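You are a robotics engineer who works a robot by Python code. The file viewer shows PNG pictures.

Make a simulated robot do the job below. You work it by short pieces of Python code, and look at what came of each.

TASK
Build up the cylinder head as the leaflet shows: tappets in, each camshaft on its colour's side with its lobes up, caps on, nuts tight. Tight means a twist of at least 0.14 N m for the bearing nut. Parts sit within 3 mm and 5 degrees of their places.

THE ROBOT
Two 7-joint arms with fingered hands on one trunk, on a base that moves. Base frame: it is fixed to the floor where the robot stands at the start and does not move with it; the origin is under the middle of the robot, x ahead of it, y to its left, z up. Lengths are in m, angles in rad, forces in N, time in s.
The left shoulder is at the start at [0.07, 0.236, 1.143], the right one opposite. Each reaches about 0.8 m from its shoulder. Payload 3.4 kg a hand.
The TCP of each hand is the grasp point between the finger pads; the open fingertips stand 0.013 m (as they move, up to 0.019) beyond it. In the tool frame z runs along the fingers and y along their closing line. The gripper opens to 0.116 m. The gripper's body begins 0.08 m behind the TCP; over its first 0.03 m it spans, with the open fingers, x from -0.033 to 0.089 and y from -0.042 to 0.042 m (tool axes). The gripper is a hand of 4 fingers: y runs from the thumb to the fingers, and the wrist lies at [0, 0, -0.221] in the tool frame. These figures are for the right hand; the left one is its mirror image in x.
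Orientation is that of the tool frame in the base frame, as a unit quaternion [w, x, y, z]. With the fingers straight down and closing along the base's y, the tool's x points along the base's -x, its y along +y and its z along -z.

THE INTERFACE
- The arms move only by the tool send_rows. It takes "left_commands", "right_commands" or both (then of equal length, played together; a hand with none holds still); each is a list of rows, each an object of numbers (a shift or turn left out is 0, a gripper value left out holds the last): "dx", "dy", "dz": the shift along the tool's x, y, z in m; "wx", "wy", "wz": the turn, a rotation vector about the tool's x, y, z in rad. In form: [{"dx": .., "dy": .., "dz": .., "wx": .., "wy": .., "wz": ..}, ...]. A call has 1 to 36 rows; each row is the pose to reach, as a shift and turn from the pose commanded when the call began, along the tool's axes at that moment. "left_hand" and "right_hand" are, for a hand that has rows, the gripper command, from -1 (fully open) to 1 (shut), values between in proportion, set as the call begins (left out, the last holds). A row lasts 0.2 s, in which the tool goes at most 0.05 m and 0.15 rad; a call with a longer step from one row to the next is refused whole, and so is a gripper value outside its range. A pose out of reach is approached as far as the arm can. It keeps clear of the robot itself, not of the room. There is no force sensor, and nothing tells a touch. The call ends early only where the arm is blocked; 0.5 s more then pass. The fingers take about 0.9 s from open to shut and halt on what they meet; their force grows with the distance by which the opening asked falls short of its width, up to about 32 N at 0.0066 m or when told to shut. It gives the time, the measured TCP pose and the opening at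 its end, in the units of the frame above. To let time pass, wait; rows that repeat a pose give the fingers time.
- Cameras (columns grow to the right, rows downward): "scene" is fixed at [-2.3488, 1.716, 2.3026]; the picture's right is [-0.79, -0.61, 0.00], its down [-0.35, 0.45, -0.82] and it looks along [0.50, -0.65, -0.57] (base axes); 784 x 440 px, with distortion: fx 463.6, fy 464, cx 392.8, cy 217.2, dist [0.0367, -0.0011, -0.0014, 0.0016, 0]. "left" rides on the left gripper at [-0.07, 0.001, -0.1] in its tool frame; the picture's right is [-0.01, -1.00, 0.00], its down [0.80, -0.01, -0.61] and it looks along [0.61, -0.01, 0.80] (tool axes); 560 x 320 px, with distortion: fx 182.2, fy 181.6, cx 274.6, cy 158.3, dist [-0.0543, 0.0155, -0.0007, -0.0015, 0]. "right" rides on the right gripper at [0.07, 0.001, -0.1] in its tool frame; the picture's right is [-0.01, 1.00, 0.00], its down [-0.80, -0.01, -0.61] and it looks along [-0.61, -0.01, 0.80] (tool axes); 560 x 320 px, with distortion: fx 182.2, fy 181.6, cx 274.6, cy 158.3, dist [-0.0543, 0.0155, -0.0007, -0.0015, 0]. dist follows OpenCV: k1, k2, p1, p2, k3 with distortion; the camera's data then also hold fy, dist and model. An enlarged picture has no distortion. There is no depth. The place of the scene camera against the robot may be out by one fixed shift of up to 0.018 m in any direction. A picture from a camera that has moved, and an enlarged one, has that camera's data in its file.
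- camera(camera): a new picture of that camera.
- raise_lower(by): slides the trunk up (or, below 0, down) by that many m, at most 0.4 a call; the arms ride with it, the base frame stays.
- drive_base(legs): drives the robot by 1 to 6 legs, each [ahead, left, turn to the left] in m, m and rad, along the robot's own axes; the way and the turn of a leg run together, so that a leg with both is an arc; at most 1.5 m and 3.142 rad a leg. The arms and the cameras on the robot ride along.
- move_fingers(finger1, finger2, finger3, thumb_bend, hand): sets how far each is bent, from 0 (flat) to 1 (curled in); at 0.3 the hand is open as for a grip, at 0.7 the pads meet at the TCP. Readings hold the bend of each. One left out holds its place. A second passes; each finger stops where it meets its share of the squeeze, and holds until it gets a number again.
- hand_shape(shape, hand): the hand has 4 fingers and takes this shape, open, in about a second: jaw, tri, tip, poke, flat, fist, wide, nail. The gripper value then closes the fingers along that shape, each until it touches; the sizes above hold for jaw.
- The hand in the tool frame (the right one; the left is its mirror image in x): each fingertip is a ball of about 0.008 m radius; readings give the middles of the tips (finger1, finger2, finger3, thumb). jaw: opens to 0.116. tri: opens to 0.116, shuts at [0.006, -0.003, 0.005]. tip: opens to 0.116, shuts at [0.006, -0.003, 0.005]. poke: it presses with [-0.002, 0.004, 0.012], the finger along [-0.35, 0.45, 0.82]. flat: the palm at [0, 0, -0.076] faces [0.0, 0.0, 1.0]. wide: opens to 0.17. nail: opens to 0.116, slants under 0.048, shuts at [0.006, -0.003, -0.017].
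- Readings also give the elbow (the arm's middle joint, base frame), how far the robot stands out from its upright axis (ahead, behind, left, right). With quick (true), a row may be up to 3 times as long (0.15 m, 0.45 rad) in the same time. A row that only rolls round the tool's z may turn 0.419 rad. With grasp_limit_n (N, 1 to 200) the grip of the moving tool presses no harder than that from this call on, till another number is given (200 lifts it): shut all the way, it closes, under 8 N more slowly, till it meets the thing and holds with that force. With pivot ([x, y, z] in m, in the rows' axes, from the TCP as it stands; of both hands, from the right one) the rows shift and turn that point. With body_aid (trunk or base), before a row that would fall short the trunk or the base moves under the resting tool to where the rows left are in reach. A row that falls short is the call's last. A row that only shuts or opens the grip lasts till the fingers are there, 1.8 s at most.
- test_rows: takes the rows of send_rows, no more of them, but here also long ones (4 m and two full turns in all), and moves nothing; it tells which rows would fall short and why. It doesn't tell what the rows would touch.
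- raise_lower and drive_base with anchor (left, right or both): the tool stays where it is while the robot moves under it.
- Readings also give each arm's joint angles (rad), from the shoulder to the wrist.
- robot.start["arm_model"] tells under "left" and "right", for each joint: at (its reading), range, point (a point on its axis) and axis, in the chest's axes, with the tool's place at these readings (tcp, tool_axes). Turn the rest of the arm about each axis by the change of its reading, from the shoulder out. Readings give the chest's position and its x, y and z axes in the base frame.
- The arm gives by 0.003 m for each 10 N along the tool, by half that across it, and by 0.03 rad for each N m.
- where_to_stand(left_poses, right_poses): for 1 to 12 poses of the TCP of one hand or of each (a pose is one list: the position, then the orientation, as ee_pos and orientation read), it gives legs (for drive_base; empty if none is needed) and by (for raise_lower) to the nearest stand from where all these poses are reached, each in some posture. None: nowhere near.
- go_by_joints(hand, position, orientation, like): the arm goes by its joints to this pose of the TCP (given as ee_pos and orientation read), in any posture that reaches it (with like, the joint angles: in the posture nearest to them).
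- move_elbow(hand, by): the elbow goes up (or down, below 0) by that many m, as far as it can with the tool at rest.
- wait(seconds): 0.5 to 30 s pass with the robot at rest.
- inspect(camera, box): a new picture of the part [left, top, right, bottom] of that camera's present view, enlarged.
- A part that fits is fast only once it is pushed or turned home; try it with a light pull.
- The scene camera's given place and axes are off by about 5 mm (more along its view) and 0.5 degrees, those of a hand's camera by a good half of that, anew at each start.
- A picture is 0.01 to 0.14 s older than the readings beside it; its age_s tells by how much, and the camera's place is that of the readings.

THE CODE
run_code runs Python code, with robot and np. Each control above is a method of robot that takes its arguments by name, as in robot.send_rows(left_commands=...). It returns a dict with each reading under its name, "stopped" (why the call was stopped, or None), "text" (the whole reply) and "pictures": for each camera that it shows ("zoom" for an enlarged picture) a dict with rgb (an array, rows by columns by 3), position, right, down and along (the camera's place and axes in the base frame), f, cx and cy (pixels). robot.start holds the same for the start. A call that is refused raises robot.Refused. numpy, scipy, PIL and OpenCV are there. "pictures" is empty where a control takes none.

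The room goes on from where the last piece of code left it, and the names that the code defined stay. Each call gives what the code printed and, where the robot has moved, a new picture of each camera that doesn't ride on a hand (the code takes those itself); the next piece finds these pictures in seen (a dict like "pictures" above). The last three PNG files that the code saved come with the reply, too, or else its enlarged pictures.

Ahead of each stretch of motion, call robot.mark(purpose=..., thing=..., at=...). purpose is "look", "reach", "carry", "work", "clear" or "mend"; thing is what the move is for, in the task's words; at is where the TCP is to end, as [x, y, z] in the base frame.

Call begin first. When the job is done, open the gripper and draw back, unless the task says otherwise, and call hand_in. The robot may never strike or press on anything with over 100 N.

Request:
begin()

```text
The code runs in /workdir/runs/start0.
time_s: 0.0
left_ee_pos: [0.5147, 0.2588, 1.1337]
left_orientation: [0.0, 0.0, 1.0, -0.001]
left_opening: 0.116
left_shape: jaw
left_bend: [0.3, 0.3, 0.3, 0.3]
left_fingertips: [[-0.0191, 0.0663, 0.0049], [0.0192, 0.0664, 0.0049], [0.0189, -0.0658, 0.005], [-0.0191, -0.0664, 0.0054]]
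left_joint angles: [1.911, 0.742, -1.401, 1.332, -1.407, 2.012, -0.922]
left_elbow: [0.276, 0.402, 1.2216]
right_ee_pos: [0.4655, -0.2324, 1.0515]
right_orientation: [0.0, 0.0, 1.0, 0.0]
right_opening: 0.116
right_shape: jaw
right_bend: [0.3, 0.3, 0.3, 0.3]
right_fingertips: [[0.0193, 0.0661, 0.0046], [-0.0191, 0.0665, 0.005], [-0.0197, -0.0672, 0.0049], [0.0195, -0.0658, 0.0047]]
right_joint angles: [1.501, 0.866, -1.077, 1.758, -1.534, 2.011, 2.461]
right_elbow: [0.2677, -0.4279, 1.1422]
trunk travel left (down, up): [-0.65, 0.29]
robot x, y, heading: [0.0025, -0.001, -0.001]
stands out: [0.61, 0.263, 0.468, 0.503]
chest position: [0.0041, 0.001, 1.1431]
chest axes: [[1.0, 0.0, -0.003], [0.0, 1.0, 0.0], [0.003, 0.0, 1.0]]
at 0 s; pictures: scene
```

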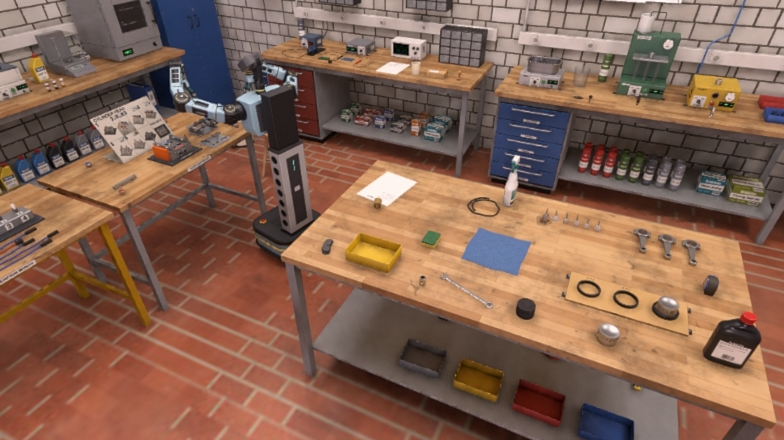

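```python
from PIL import Image
import json
def save(p,name,scale=1):
    im=Image.fromarray(p['rgb'])
    if scale!=1: im=im.resize((int(im.width*scale),int(im.height*scale)),Image.LANCZOS)
    im.save(name)
r=robot.inspect(camera='scene',box=[80,85,250,205]); save(r['pictures']['zoom'],'a.png')
print({k:v for k,v in r['pictures']['zoom'].items() if k!='rgb'}, r['pictures']['zoom']['rgb'].shape)
r=robot.camera(camera='left'); save(r['pictures']['left'],'b.png',2)
print({k:v for k,v in r['pictures']['left'].items() if k!='rgb'})
r=robot.camera(camera='right'); save(r['pictures']['right'],'c.png',2)
print({k:v for k,v in r['pictures']['right'].items() if k!='rgb'})
print(robot.start.keys()); print(robot.start['arm_model'])
```

```text
{'position': array([-2.3488,  1.716 ,  2.3026]), 'right': array([-0.7893, -0.614 ,  0.    ]), 'down': array([-0.3528,  0.4536, -0.8184]), 'along': array([ 0.5025, -0.646 , -0.5746]), 'f': 1721.8, 'cx': 1229.2, 'cy': 486.9, 'age_s': 0.04} (443, 784, 3)
{'position': array([0.5847, 0.2586, 1.2313]), 'right': array([ 8.5e-03, -1.0e+00,  9.0e-04]), 'down': array([-0.7939, -0.0063,  0.608 ]), 'along': array([-0.608 , -0.0059, -0.7939]), 'f': 182.2, 'cx': 274.6, 'cy': 158.3, 'fy': 181.6, 'dist': array([-0.0543,  0.0155, -0.0007, -0.0015,  0.    ]), 'model': 'radial', 'age_s': 0.042}
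{'position': array([ 0.3952, -0.231 ,  1.1511]), 'right': array([ 0.0107,  1.    , -0.001 ]), 'down': array([ 0.7948, -0.0079,  0.6069]), 'along': array([ 0.6069, -0.0074, -0.7948]), 'f': 182.2, 'cx': 274.6, 'cy': 158.3, 'fy': 181.6, 'dist': array([-0.0543,  0.0155, -0.0007, -0.0015,  0.    ]), 'model': 'radial', 'age_s': 0.034}
dict_keys(['stopped', 'text', 'time_s', 'left_ee_pos', 'left_orientation', 'left_opening', 'left_shape', 'left_bend', 'left_fingertips', 'left_joint angles', 'left_elbow', 'right_ee_pos', 'right_orientation', 'right_opening', 'right_shape', 'right_bend', 'right_fingertips', 'right_joint angles', 'right_elbow', 'trunk travel left (down, up)', 'robot x, y, heading', 'stands out', 'chest position', 'chest axes', 'pictures', 'arm_model'])
{'left': {'at': [1.91026, 0.74194, -1.40132, 1.33238, -1.40708, 2.01149, -0.92223], 'range': [[-1.15192, 2.96706], [-0.40143, 2.56563], [-2.56563, 2.56563], [0.03491, 2.51327], [-2.86234, 2.86234], [-2.00713, 2.00713], [-3.00197, 3.00197]], 'point': [[0.0665, 0.1692, 0.0003], [0.0665, 0.2361, 0.0003], [0.1235, 0.2916, 0.0206], [0.2728, 0.4001, 0.079], [0.3581, 0.3708, 0.1251], [0.5064, 0.258, 0.2138], [0.5066, 0.258, 0.1588]], 'axis': [[0.0, -1.0, 0.0], [-0.3359, 0.0, 0.9419], [-0.6943, -0.6758, -0.2476], [0.4384, -0.1243, -0.8902], [-0.7186, 0.5464, -0.4302], [0.604, 0.7969, 0.0031], [-0.005, -0.0001, 1.0]], 'slides': [False, False, False, False, False, False, False], 'tcp': [0.5075, 0.258, -0.0076], 'tool_axes': [[-1.0, -0.0001, -0.005], [-0.0001, 1.0, 0.0001], [0.005, 0.0001, -1.0]]}, 'right': {'at': [1.50186, 0.86533, -1.07757, 1.75842, -1.5338, 2.01097, 2.46057], 'range': [[-1.15192, 2.96706], [-0.40143, 2.56563], [-2.56563, 2.56563], [0.03491, 2.51327], [-2.86234, 2.86234], [-2.00713, 2.00713], [-3.00197, 3.00197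]], 'point': [[0.0665, -0.1692, 0.0003], [0.0665, -0.2361, 0.0003], [0.1196, -0.2985, -0.0032], [0.2635, -0.4279, 0.0009], [0.3406, -0.378, 0.0436], [0.4577, -0.233, 0.1321], [0.458, -0.233, 0.0771]], 'axis': [[0.0, -1.0, 0.0], [-0.0659, 0.0, -0.9978], [0.6469, -0.7614, -0.0427], [-0.3017, -0.307, 0.9026], [0.5674, 0.703, 0.4288], [-0.7768, 0.6297, -0.0045], [0.0054, -0.0006, -1.0]], 'slides': [False, False, False, False, False, False, False], 'tcp': [0.4589, -0.2331, -0.0893], 'tool_axes': [[-1.0, 0.0001, -0.0054], [0.0001, 1.0, -0.0006], [0.0054, -0.0006, -1.0]]}}
at 0 s; pictures: a.png, b.png, c.png
```

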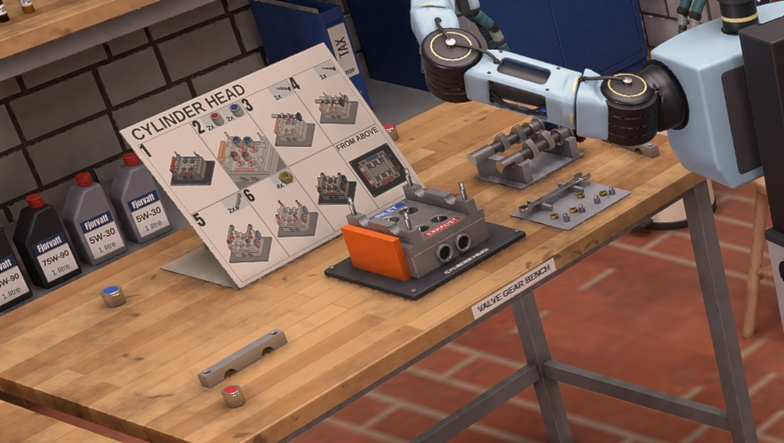

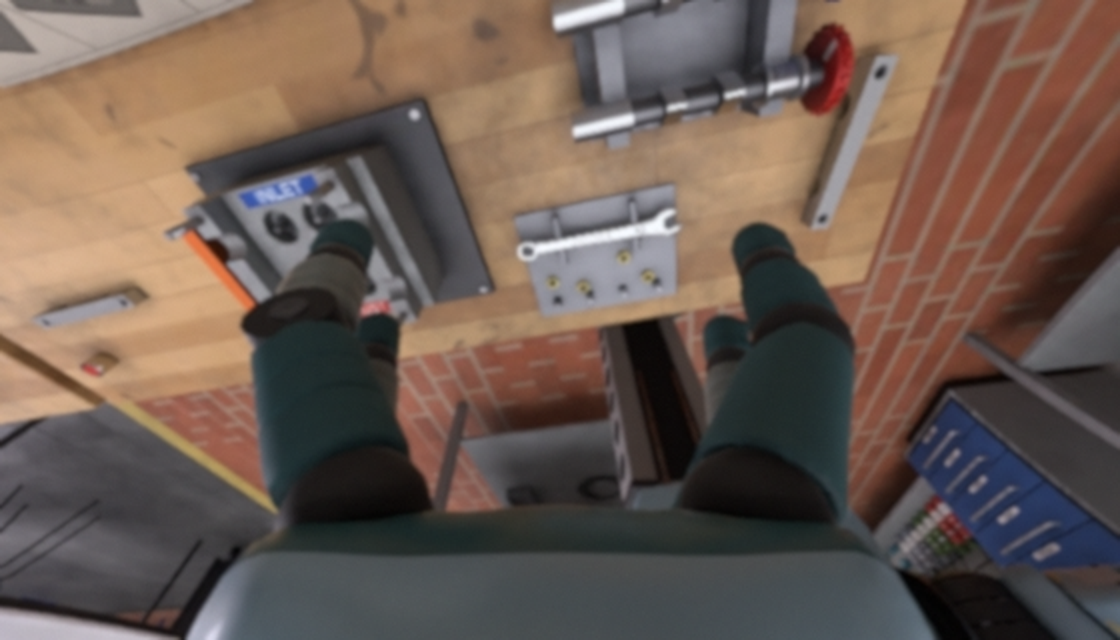

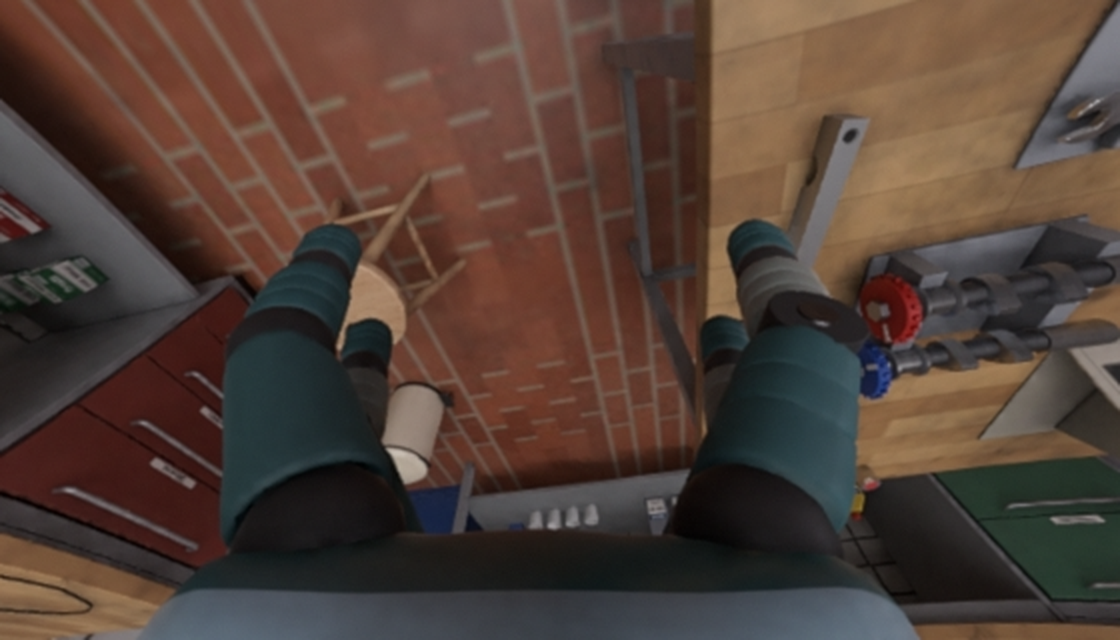

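```python
def zoom(cam,box,name,scale=1):
    r=robot.inspect(camera=cam,box=box); p=r['pictures']['zoom']; save(p,name,scale); return p
p=zoom('scene',[100,90,180,150],'a.png',1.7)
p=zoom('scene',[105,100,145,130],'b.png',1.5)
p=zoom('scene',[135,93,175,133],'c.png',1.5)
```

```text
at 0 s; pictures: a.png, b.png, c.png
```

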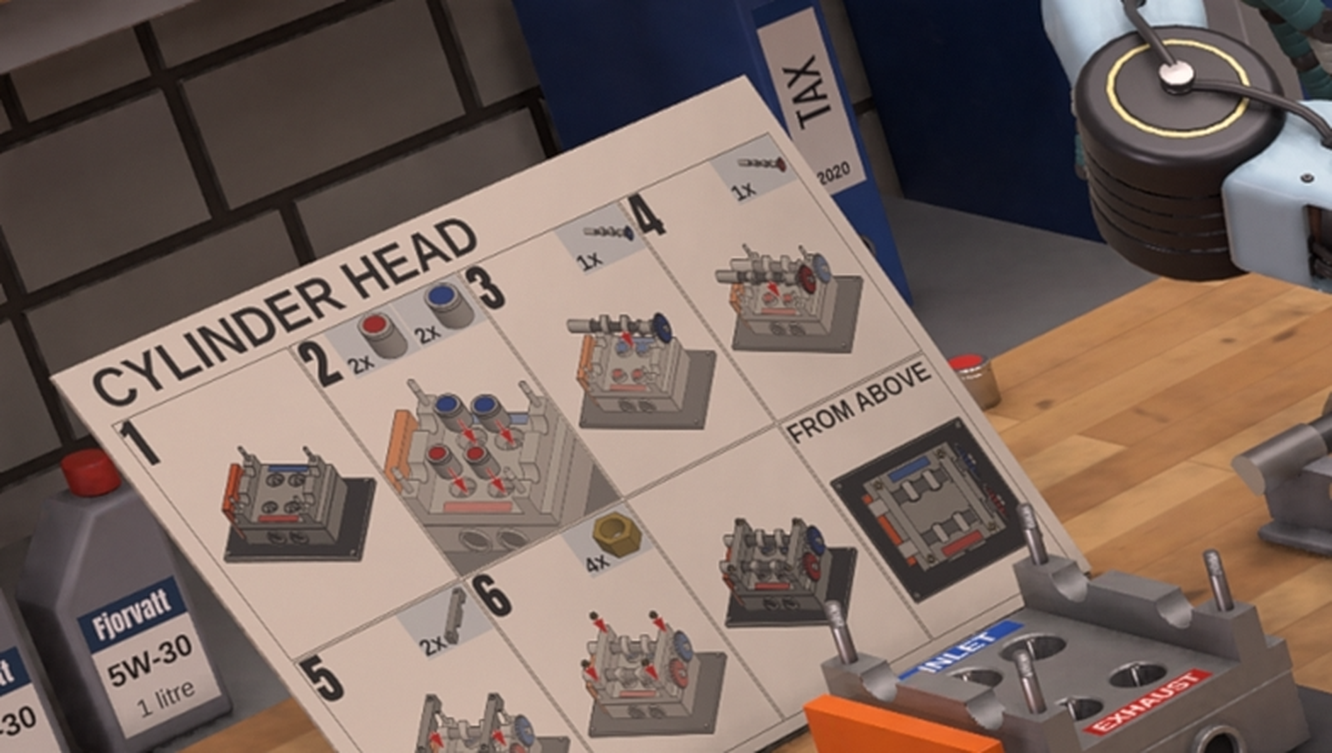

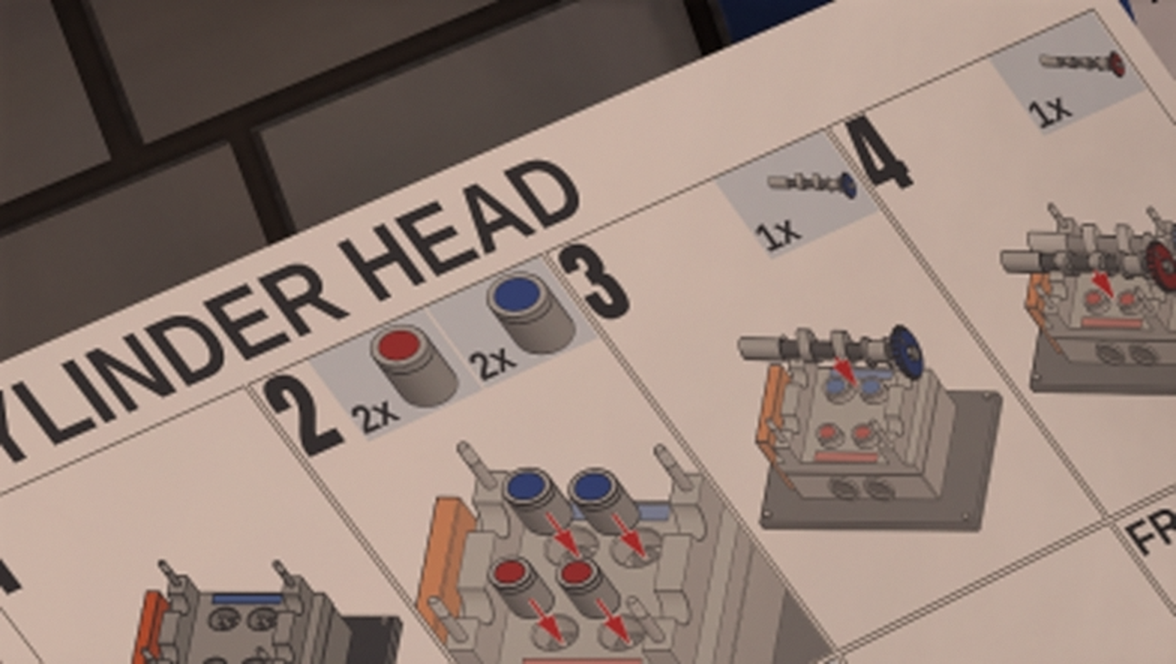

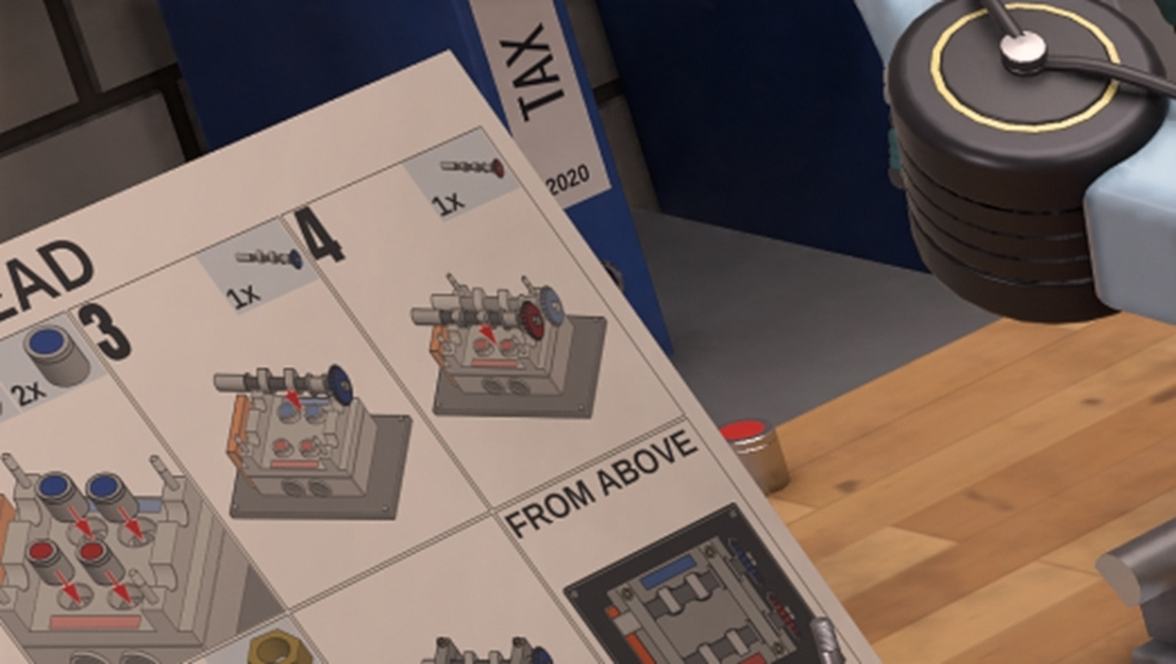

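```python
p=zoom('scene',[112,118,172,168],'a.png',1.7)
p=zoom('scene',[147,120,197,155],'b.png',1.7)
p=zoom('scene',[178,106,228,140],'c.png',1.7)
```

```text
at 0 s; pictures: a.png, b.png, c.png
```

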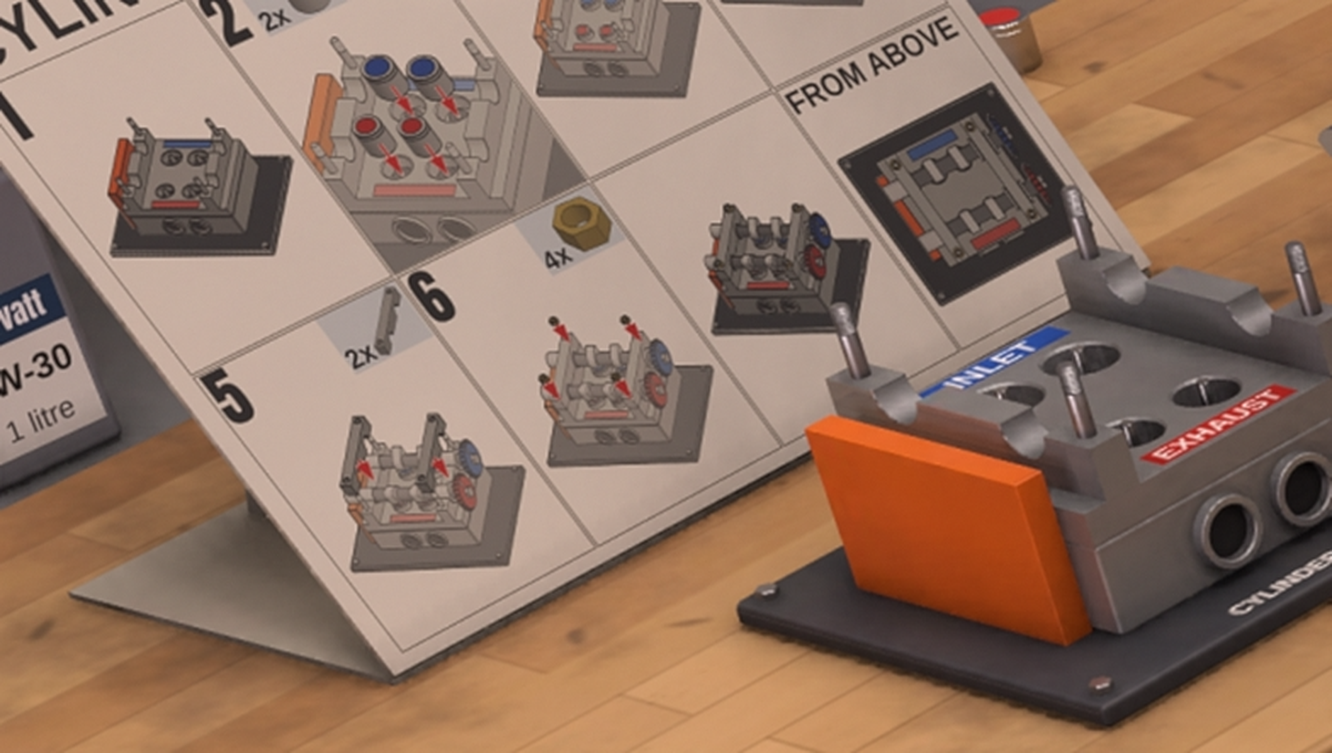

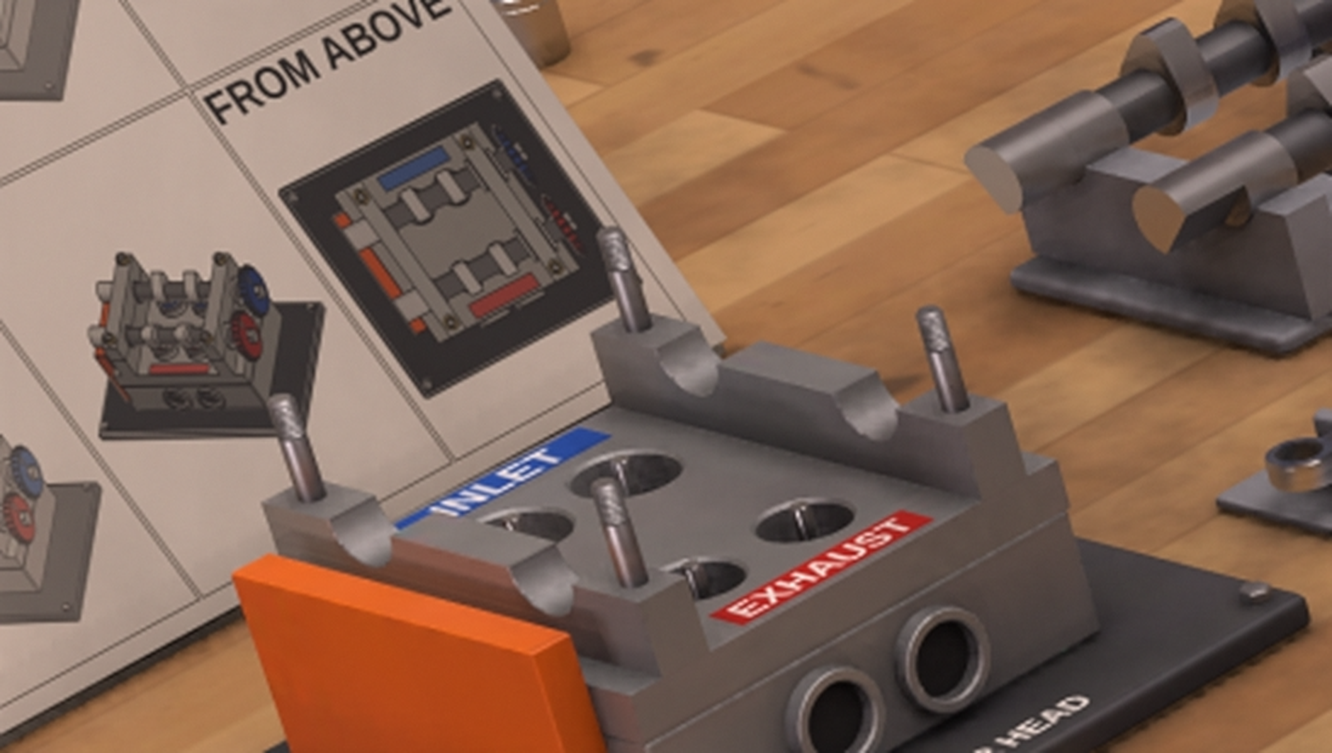

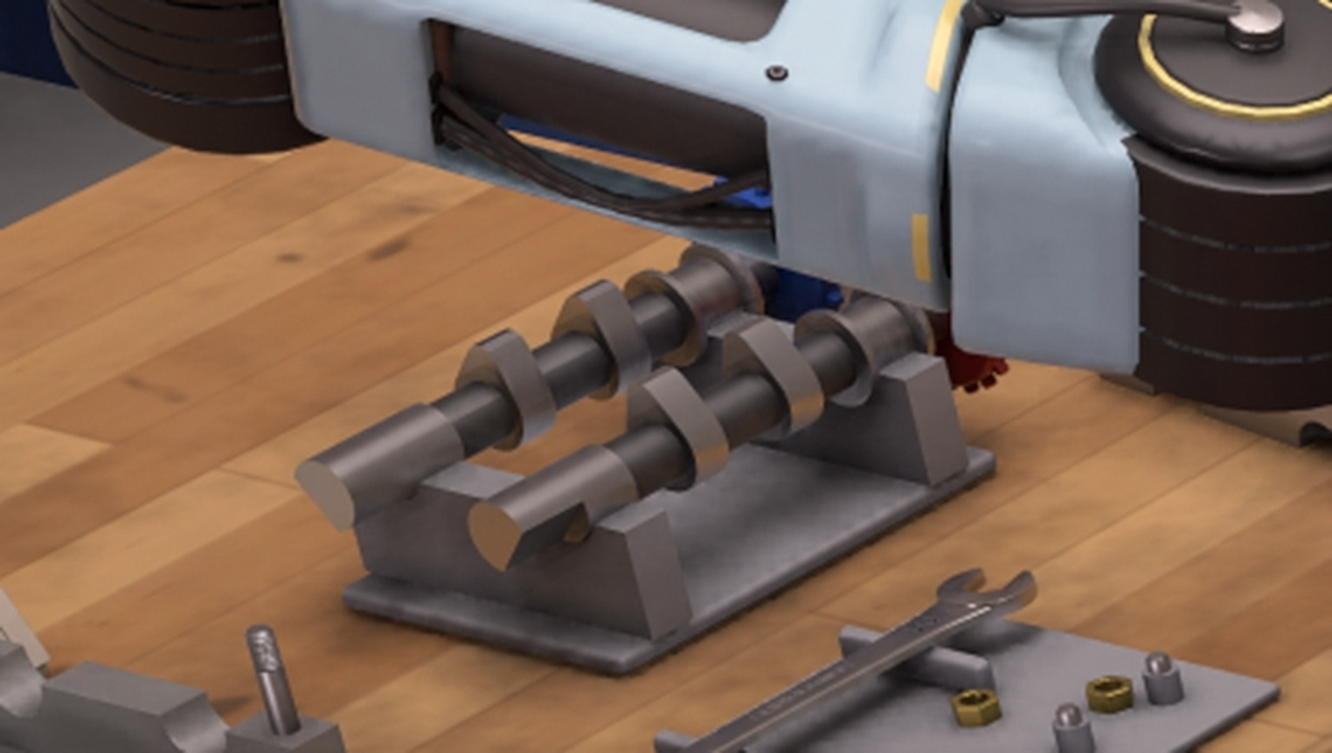

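```python
p=zoom('scene',[186,126,222,150],'a.png',1.7)
p=zoom('scene',[80,150,150,205],'b.png',1.7)
p=zoom('left',[240,70,360,170],'c.png',1.7)
```

```text
at 0 s; pictures: a.png, b.png, c.png
```

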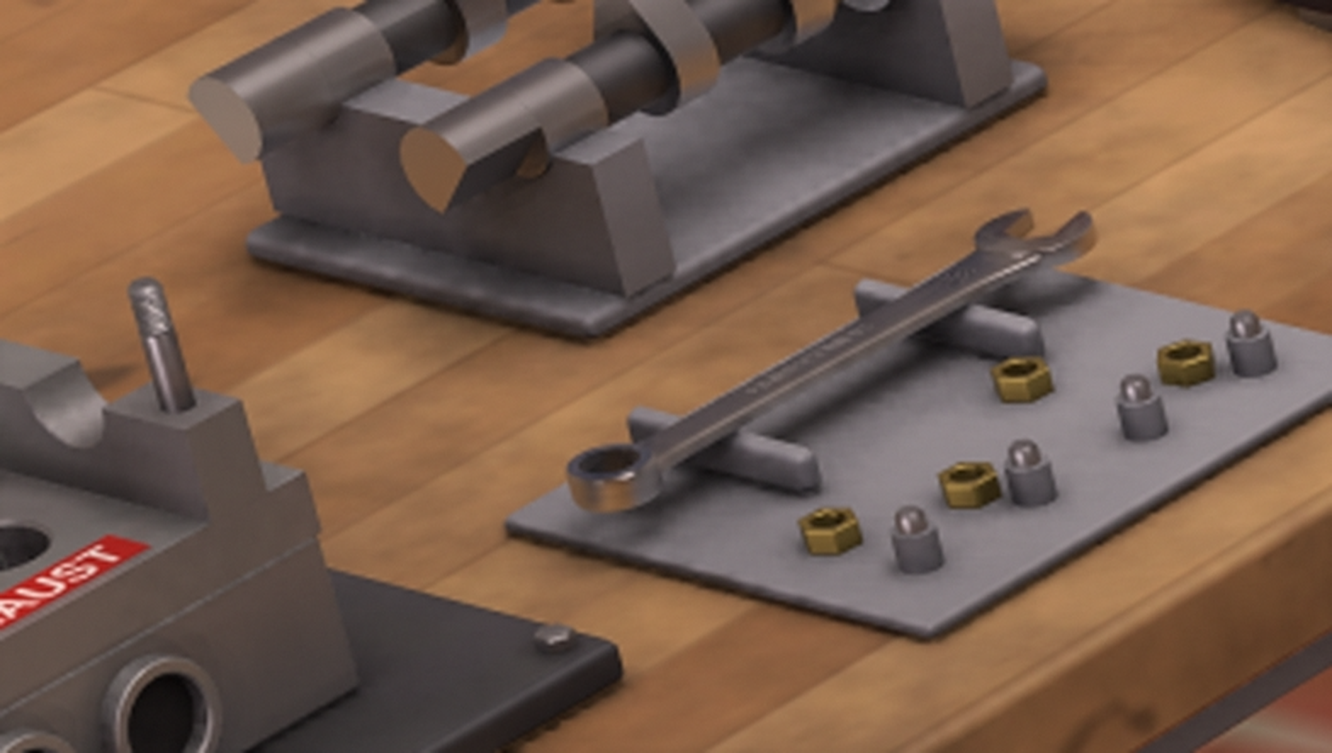

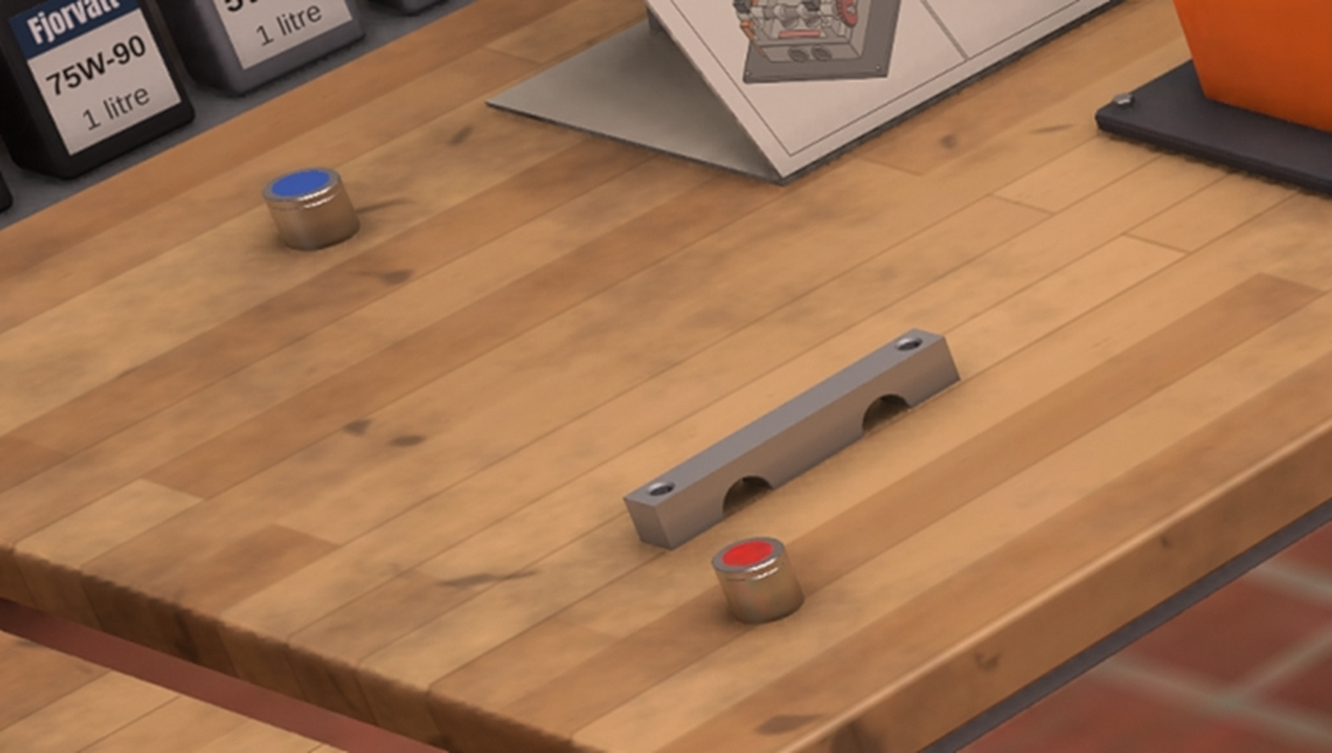

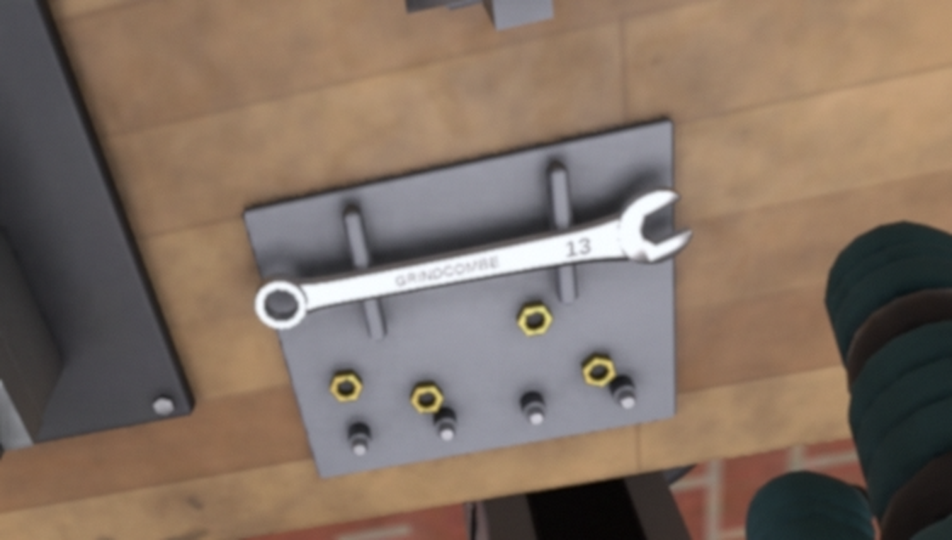

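```python
p=zoom('scene',[160,95,260,150],'a.png',1.7)
p=zoom('right',[380,100,560,280],'b.png',1.7)
p=zoom('left',[260,0,470,130],'c.png',1.7)
```

```text
at 0 s; pictures: a.png, b.png, c.png
```

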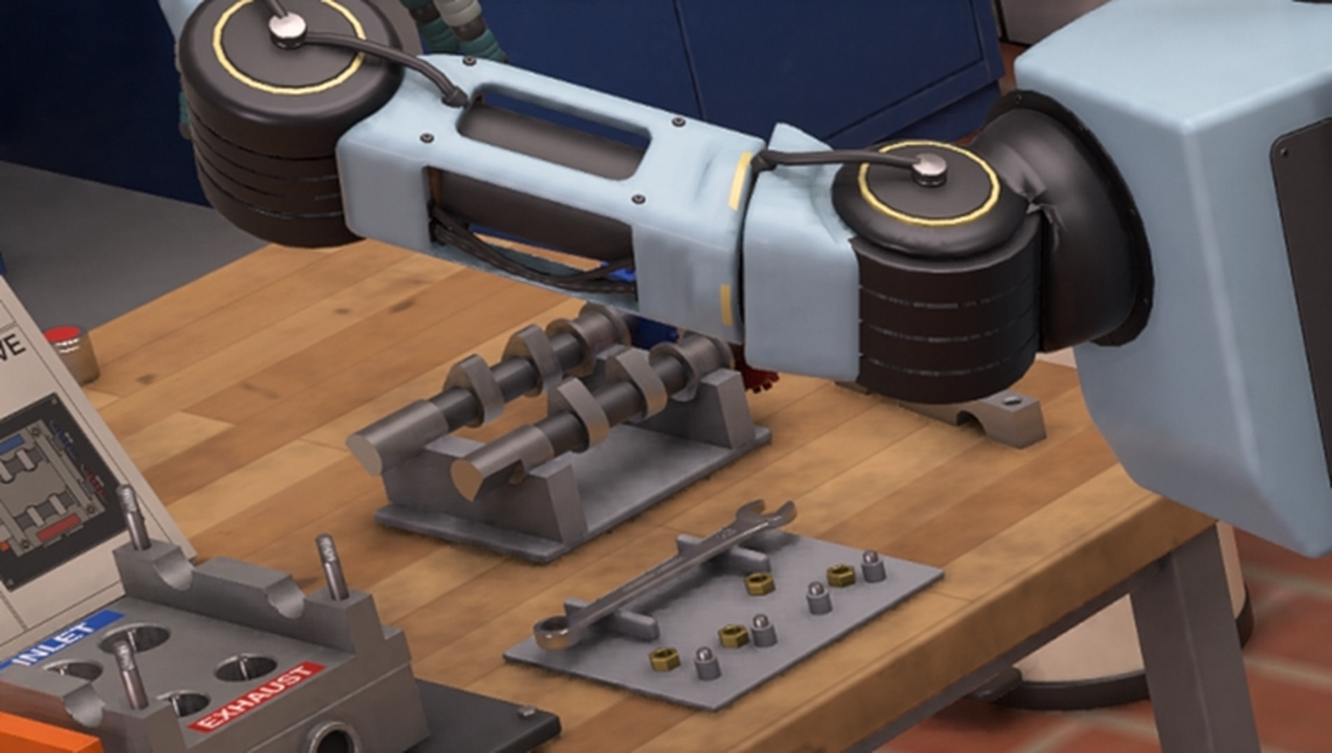

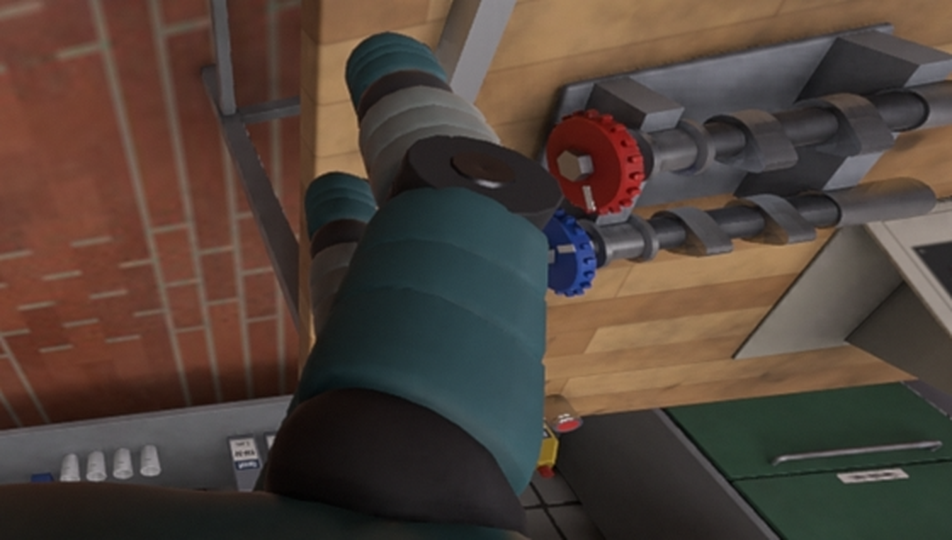

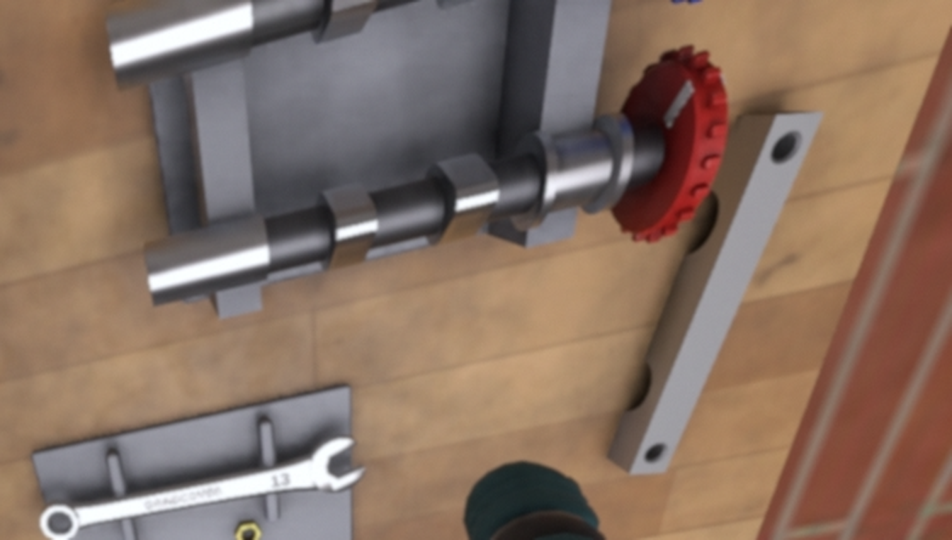

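```python
import cv2
from scipy.spatial.transform import Rotation as Rot
from scipy.optimize import least_squares
np.set_printoptions(precision=4,suppress=True,linewidth=160)
def camR(p):
    R=np.array([p['right'],p['down'],p['along']],float).T
    u,s,vt=np.linalg.svd(R); return u@vt
def Kof(p): return np.array([[p['f'],0,p['cx']],[0,p.get('fy',p['f']),p['cy']],[0,0,1.]])
def ray(p,u,v,s=1):
    u=(u+0.5)/s-0.5; v=(v+0.5)/s-0.5
    d=p.get('dist',None)
    if d is not None:
        x=cv2.undistortPointsIter(np.array([[[u,v]]],float),Kof(p),np.array(d,float),None,None,(3,50,1e-9))[0,0]
    else: x=np.array([(u-p['cx'])/p['f'],(v-p['cy'])/p.get('fy',p['f'])])
    r=camR(p)@np.array([x[0],x[1],1]); return np.array(p['position'],float),r/np.linalg.norm(r)
def onz(p,u,v,z,s=1):
    o,r=ray(p,u,v,s); return o+r*(z-o[2])/r[2]
def proj(p,X,s=1):
    X=np.atleast_2d(np.array(X,float)); c=(X-np.array(p['position']))@camR(p)
    d=p.get('dist',None)
    uv,_=cv2.projectPoints(c,np.zeros(3),np.zeros(3),Kof(p),np.array(d,float) if d is not None else np.zeros(5))
    return (uv[:,0]+0.5)*s-0.5
def tri(rays):
    A=np.zeros((3,3));b=np.zeros(3)
    for o,r in rays:
        M=np.eye(3)-np.outer(r,r);A+=M;b+=M@o
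    X=np.linalg.solve(A,b)
    return X,[float(np.linalg.norm(np.cross(X-o,r))) for o,r in rays]
S1=zoom('scene',[186,126,222,150],'a.png',1.7)
L1=zoom('left',[240,70,360,170],'c.png',1.7)
print(S1['rgb'].shape,L1['rgb'].shape,{k:v for k,v in L1.items() if k!='rgb'})
for n,a,b in [('nut1',(829,519),(345,386)),('nut2',(969,473),(426,398)),('nut3',(1022,367),(534,319)),('nut4',(1185,350),(598,370)),('ring',(609,462),(280,304)),('trayc',(930,630),(321,477)),('trayc2',(507,521),(245,211)),('peg1',(910,513),(360,448)),('peg4',(1243,318),(627,400))]:
    print(n,tri([ray(S1,*a,1.7),ray(L1,*b,1.7)]))
```

```text
(443, 784, 3) (318, 560, 3) {'position': array([0.5847, 0.2586, 1.2313]), 'right': array([ 0.0085, -1.    ,  0.0009]), 'down': array([-0.7939, -0.0063,  0.608 ]), 'along': array([-0.608 , -0.0059, -0.7939]), 'f': 565.2, 'cx': 198.3, 'cy': 281.2, 'age_s': 0.042}
nut1 (array([0.3727, 0.2385, 0.9053]), [0.01676888055770988, 0.01676888055770995])
nut2 (array([0.3656, 0.2039, 0.9045]), [0.018359477193147386, 0.01835947719314745])
nut3 (array([0.4019, 0.1634, 0.9057]), [0.019786848568648915, 0.019786848568648832])
nut4 (array([0.3773, 0.1327, 0.9039]), [0.021055258970782358, 0.021055258970782337])
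ring (array([0.418 , 0.2648, 0.92  ]), [0.014302258937459443, 0.014302258937459565])
trayc (array([0.3188, 0.2487, 0.8952]), [0.016466022151142477, 0.01646602215114227])
trayc2 (array([0.4463, 0.2785, 0.9022]), [0.012896584150158739, 0.012896584150158614])
peg1 (array([0.3461, 0.2318, 0.9115]), [0.017042417468210495, 0.01704241746821047])
peg4 (array([0.367 , 0.1205, 0.9104]), [0.021121010692597204, 0.021121010692597083])
at 0 s; pictures: a.png, c.png
```

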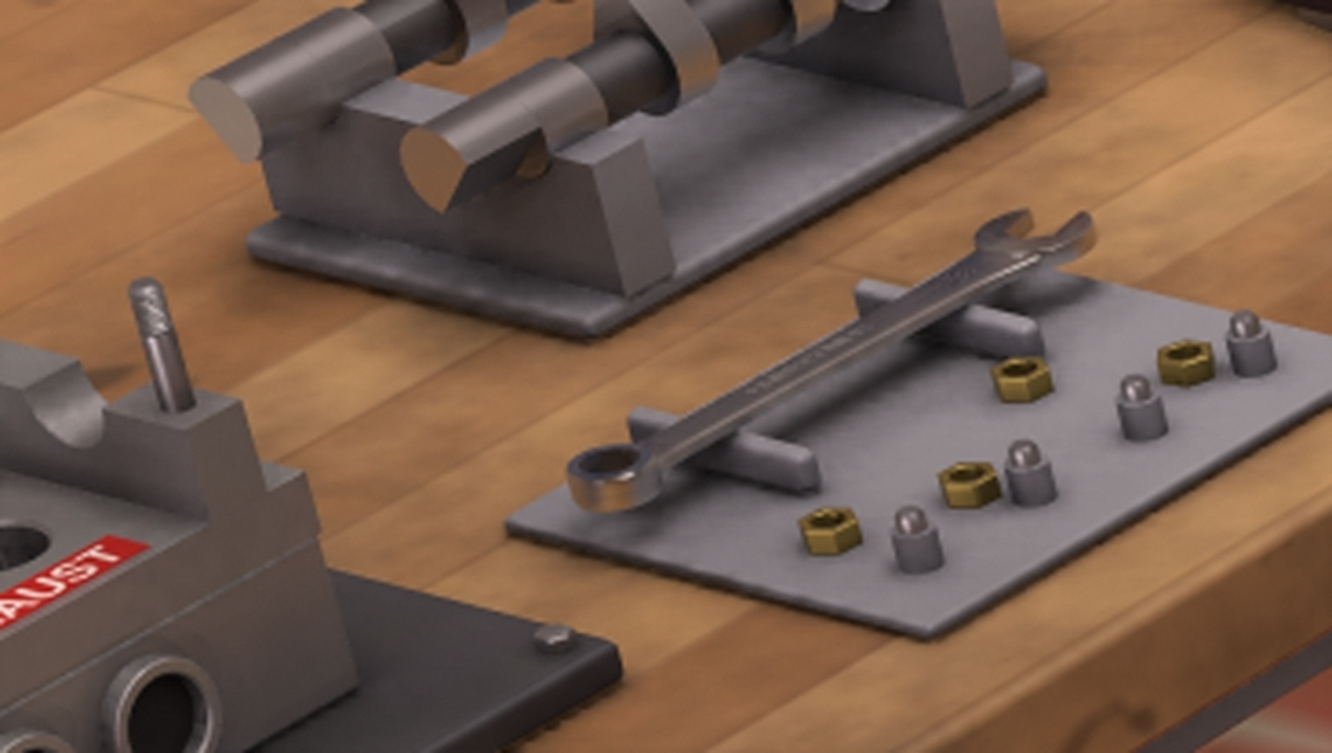

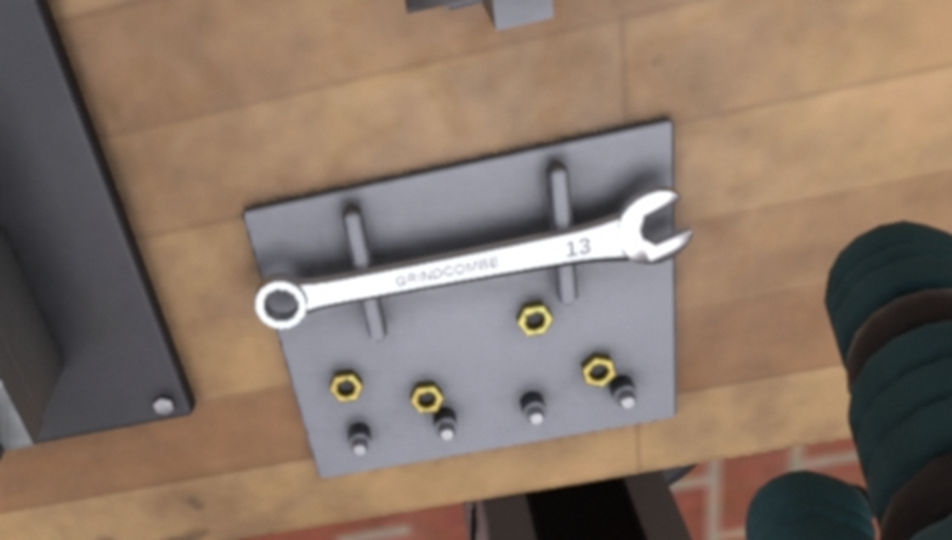

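```python
L2=zoom('left',[260,0,470,130],'a.png',2)
R1=zoom('right',[380,30,560,210],'b.png',2)
L3=zoom('left',[70,40,260,180],'c.png',2)
```

```text
at 0 s; pictures: a.png, b.png, c.png
```

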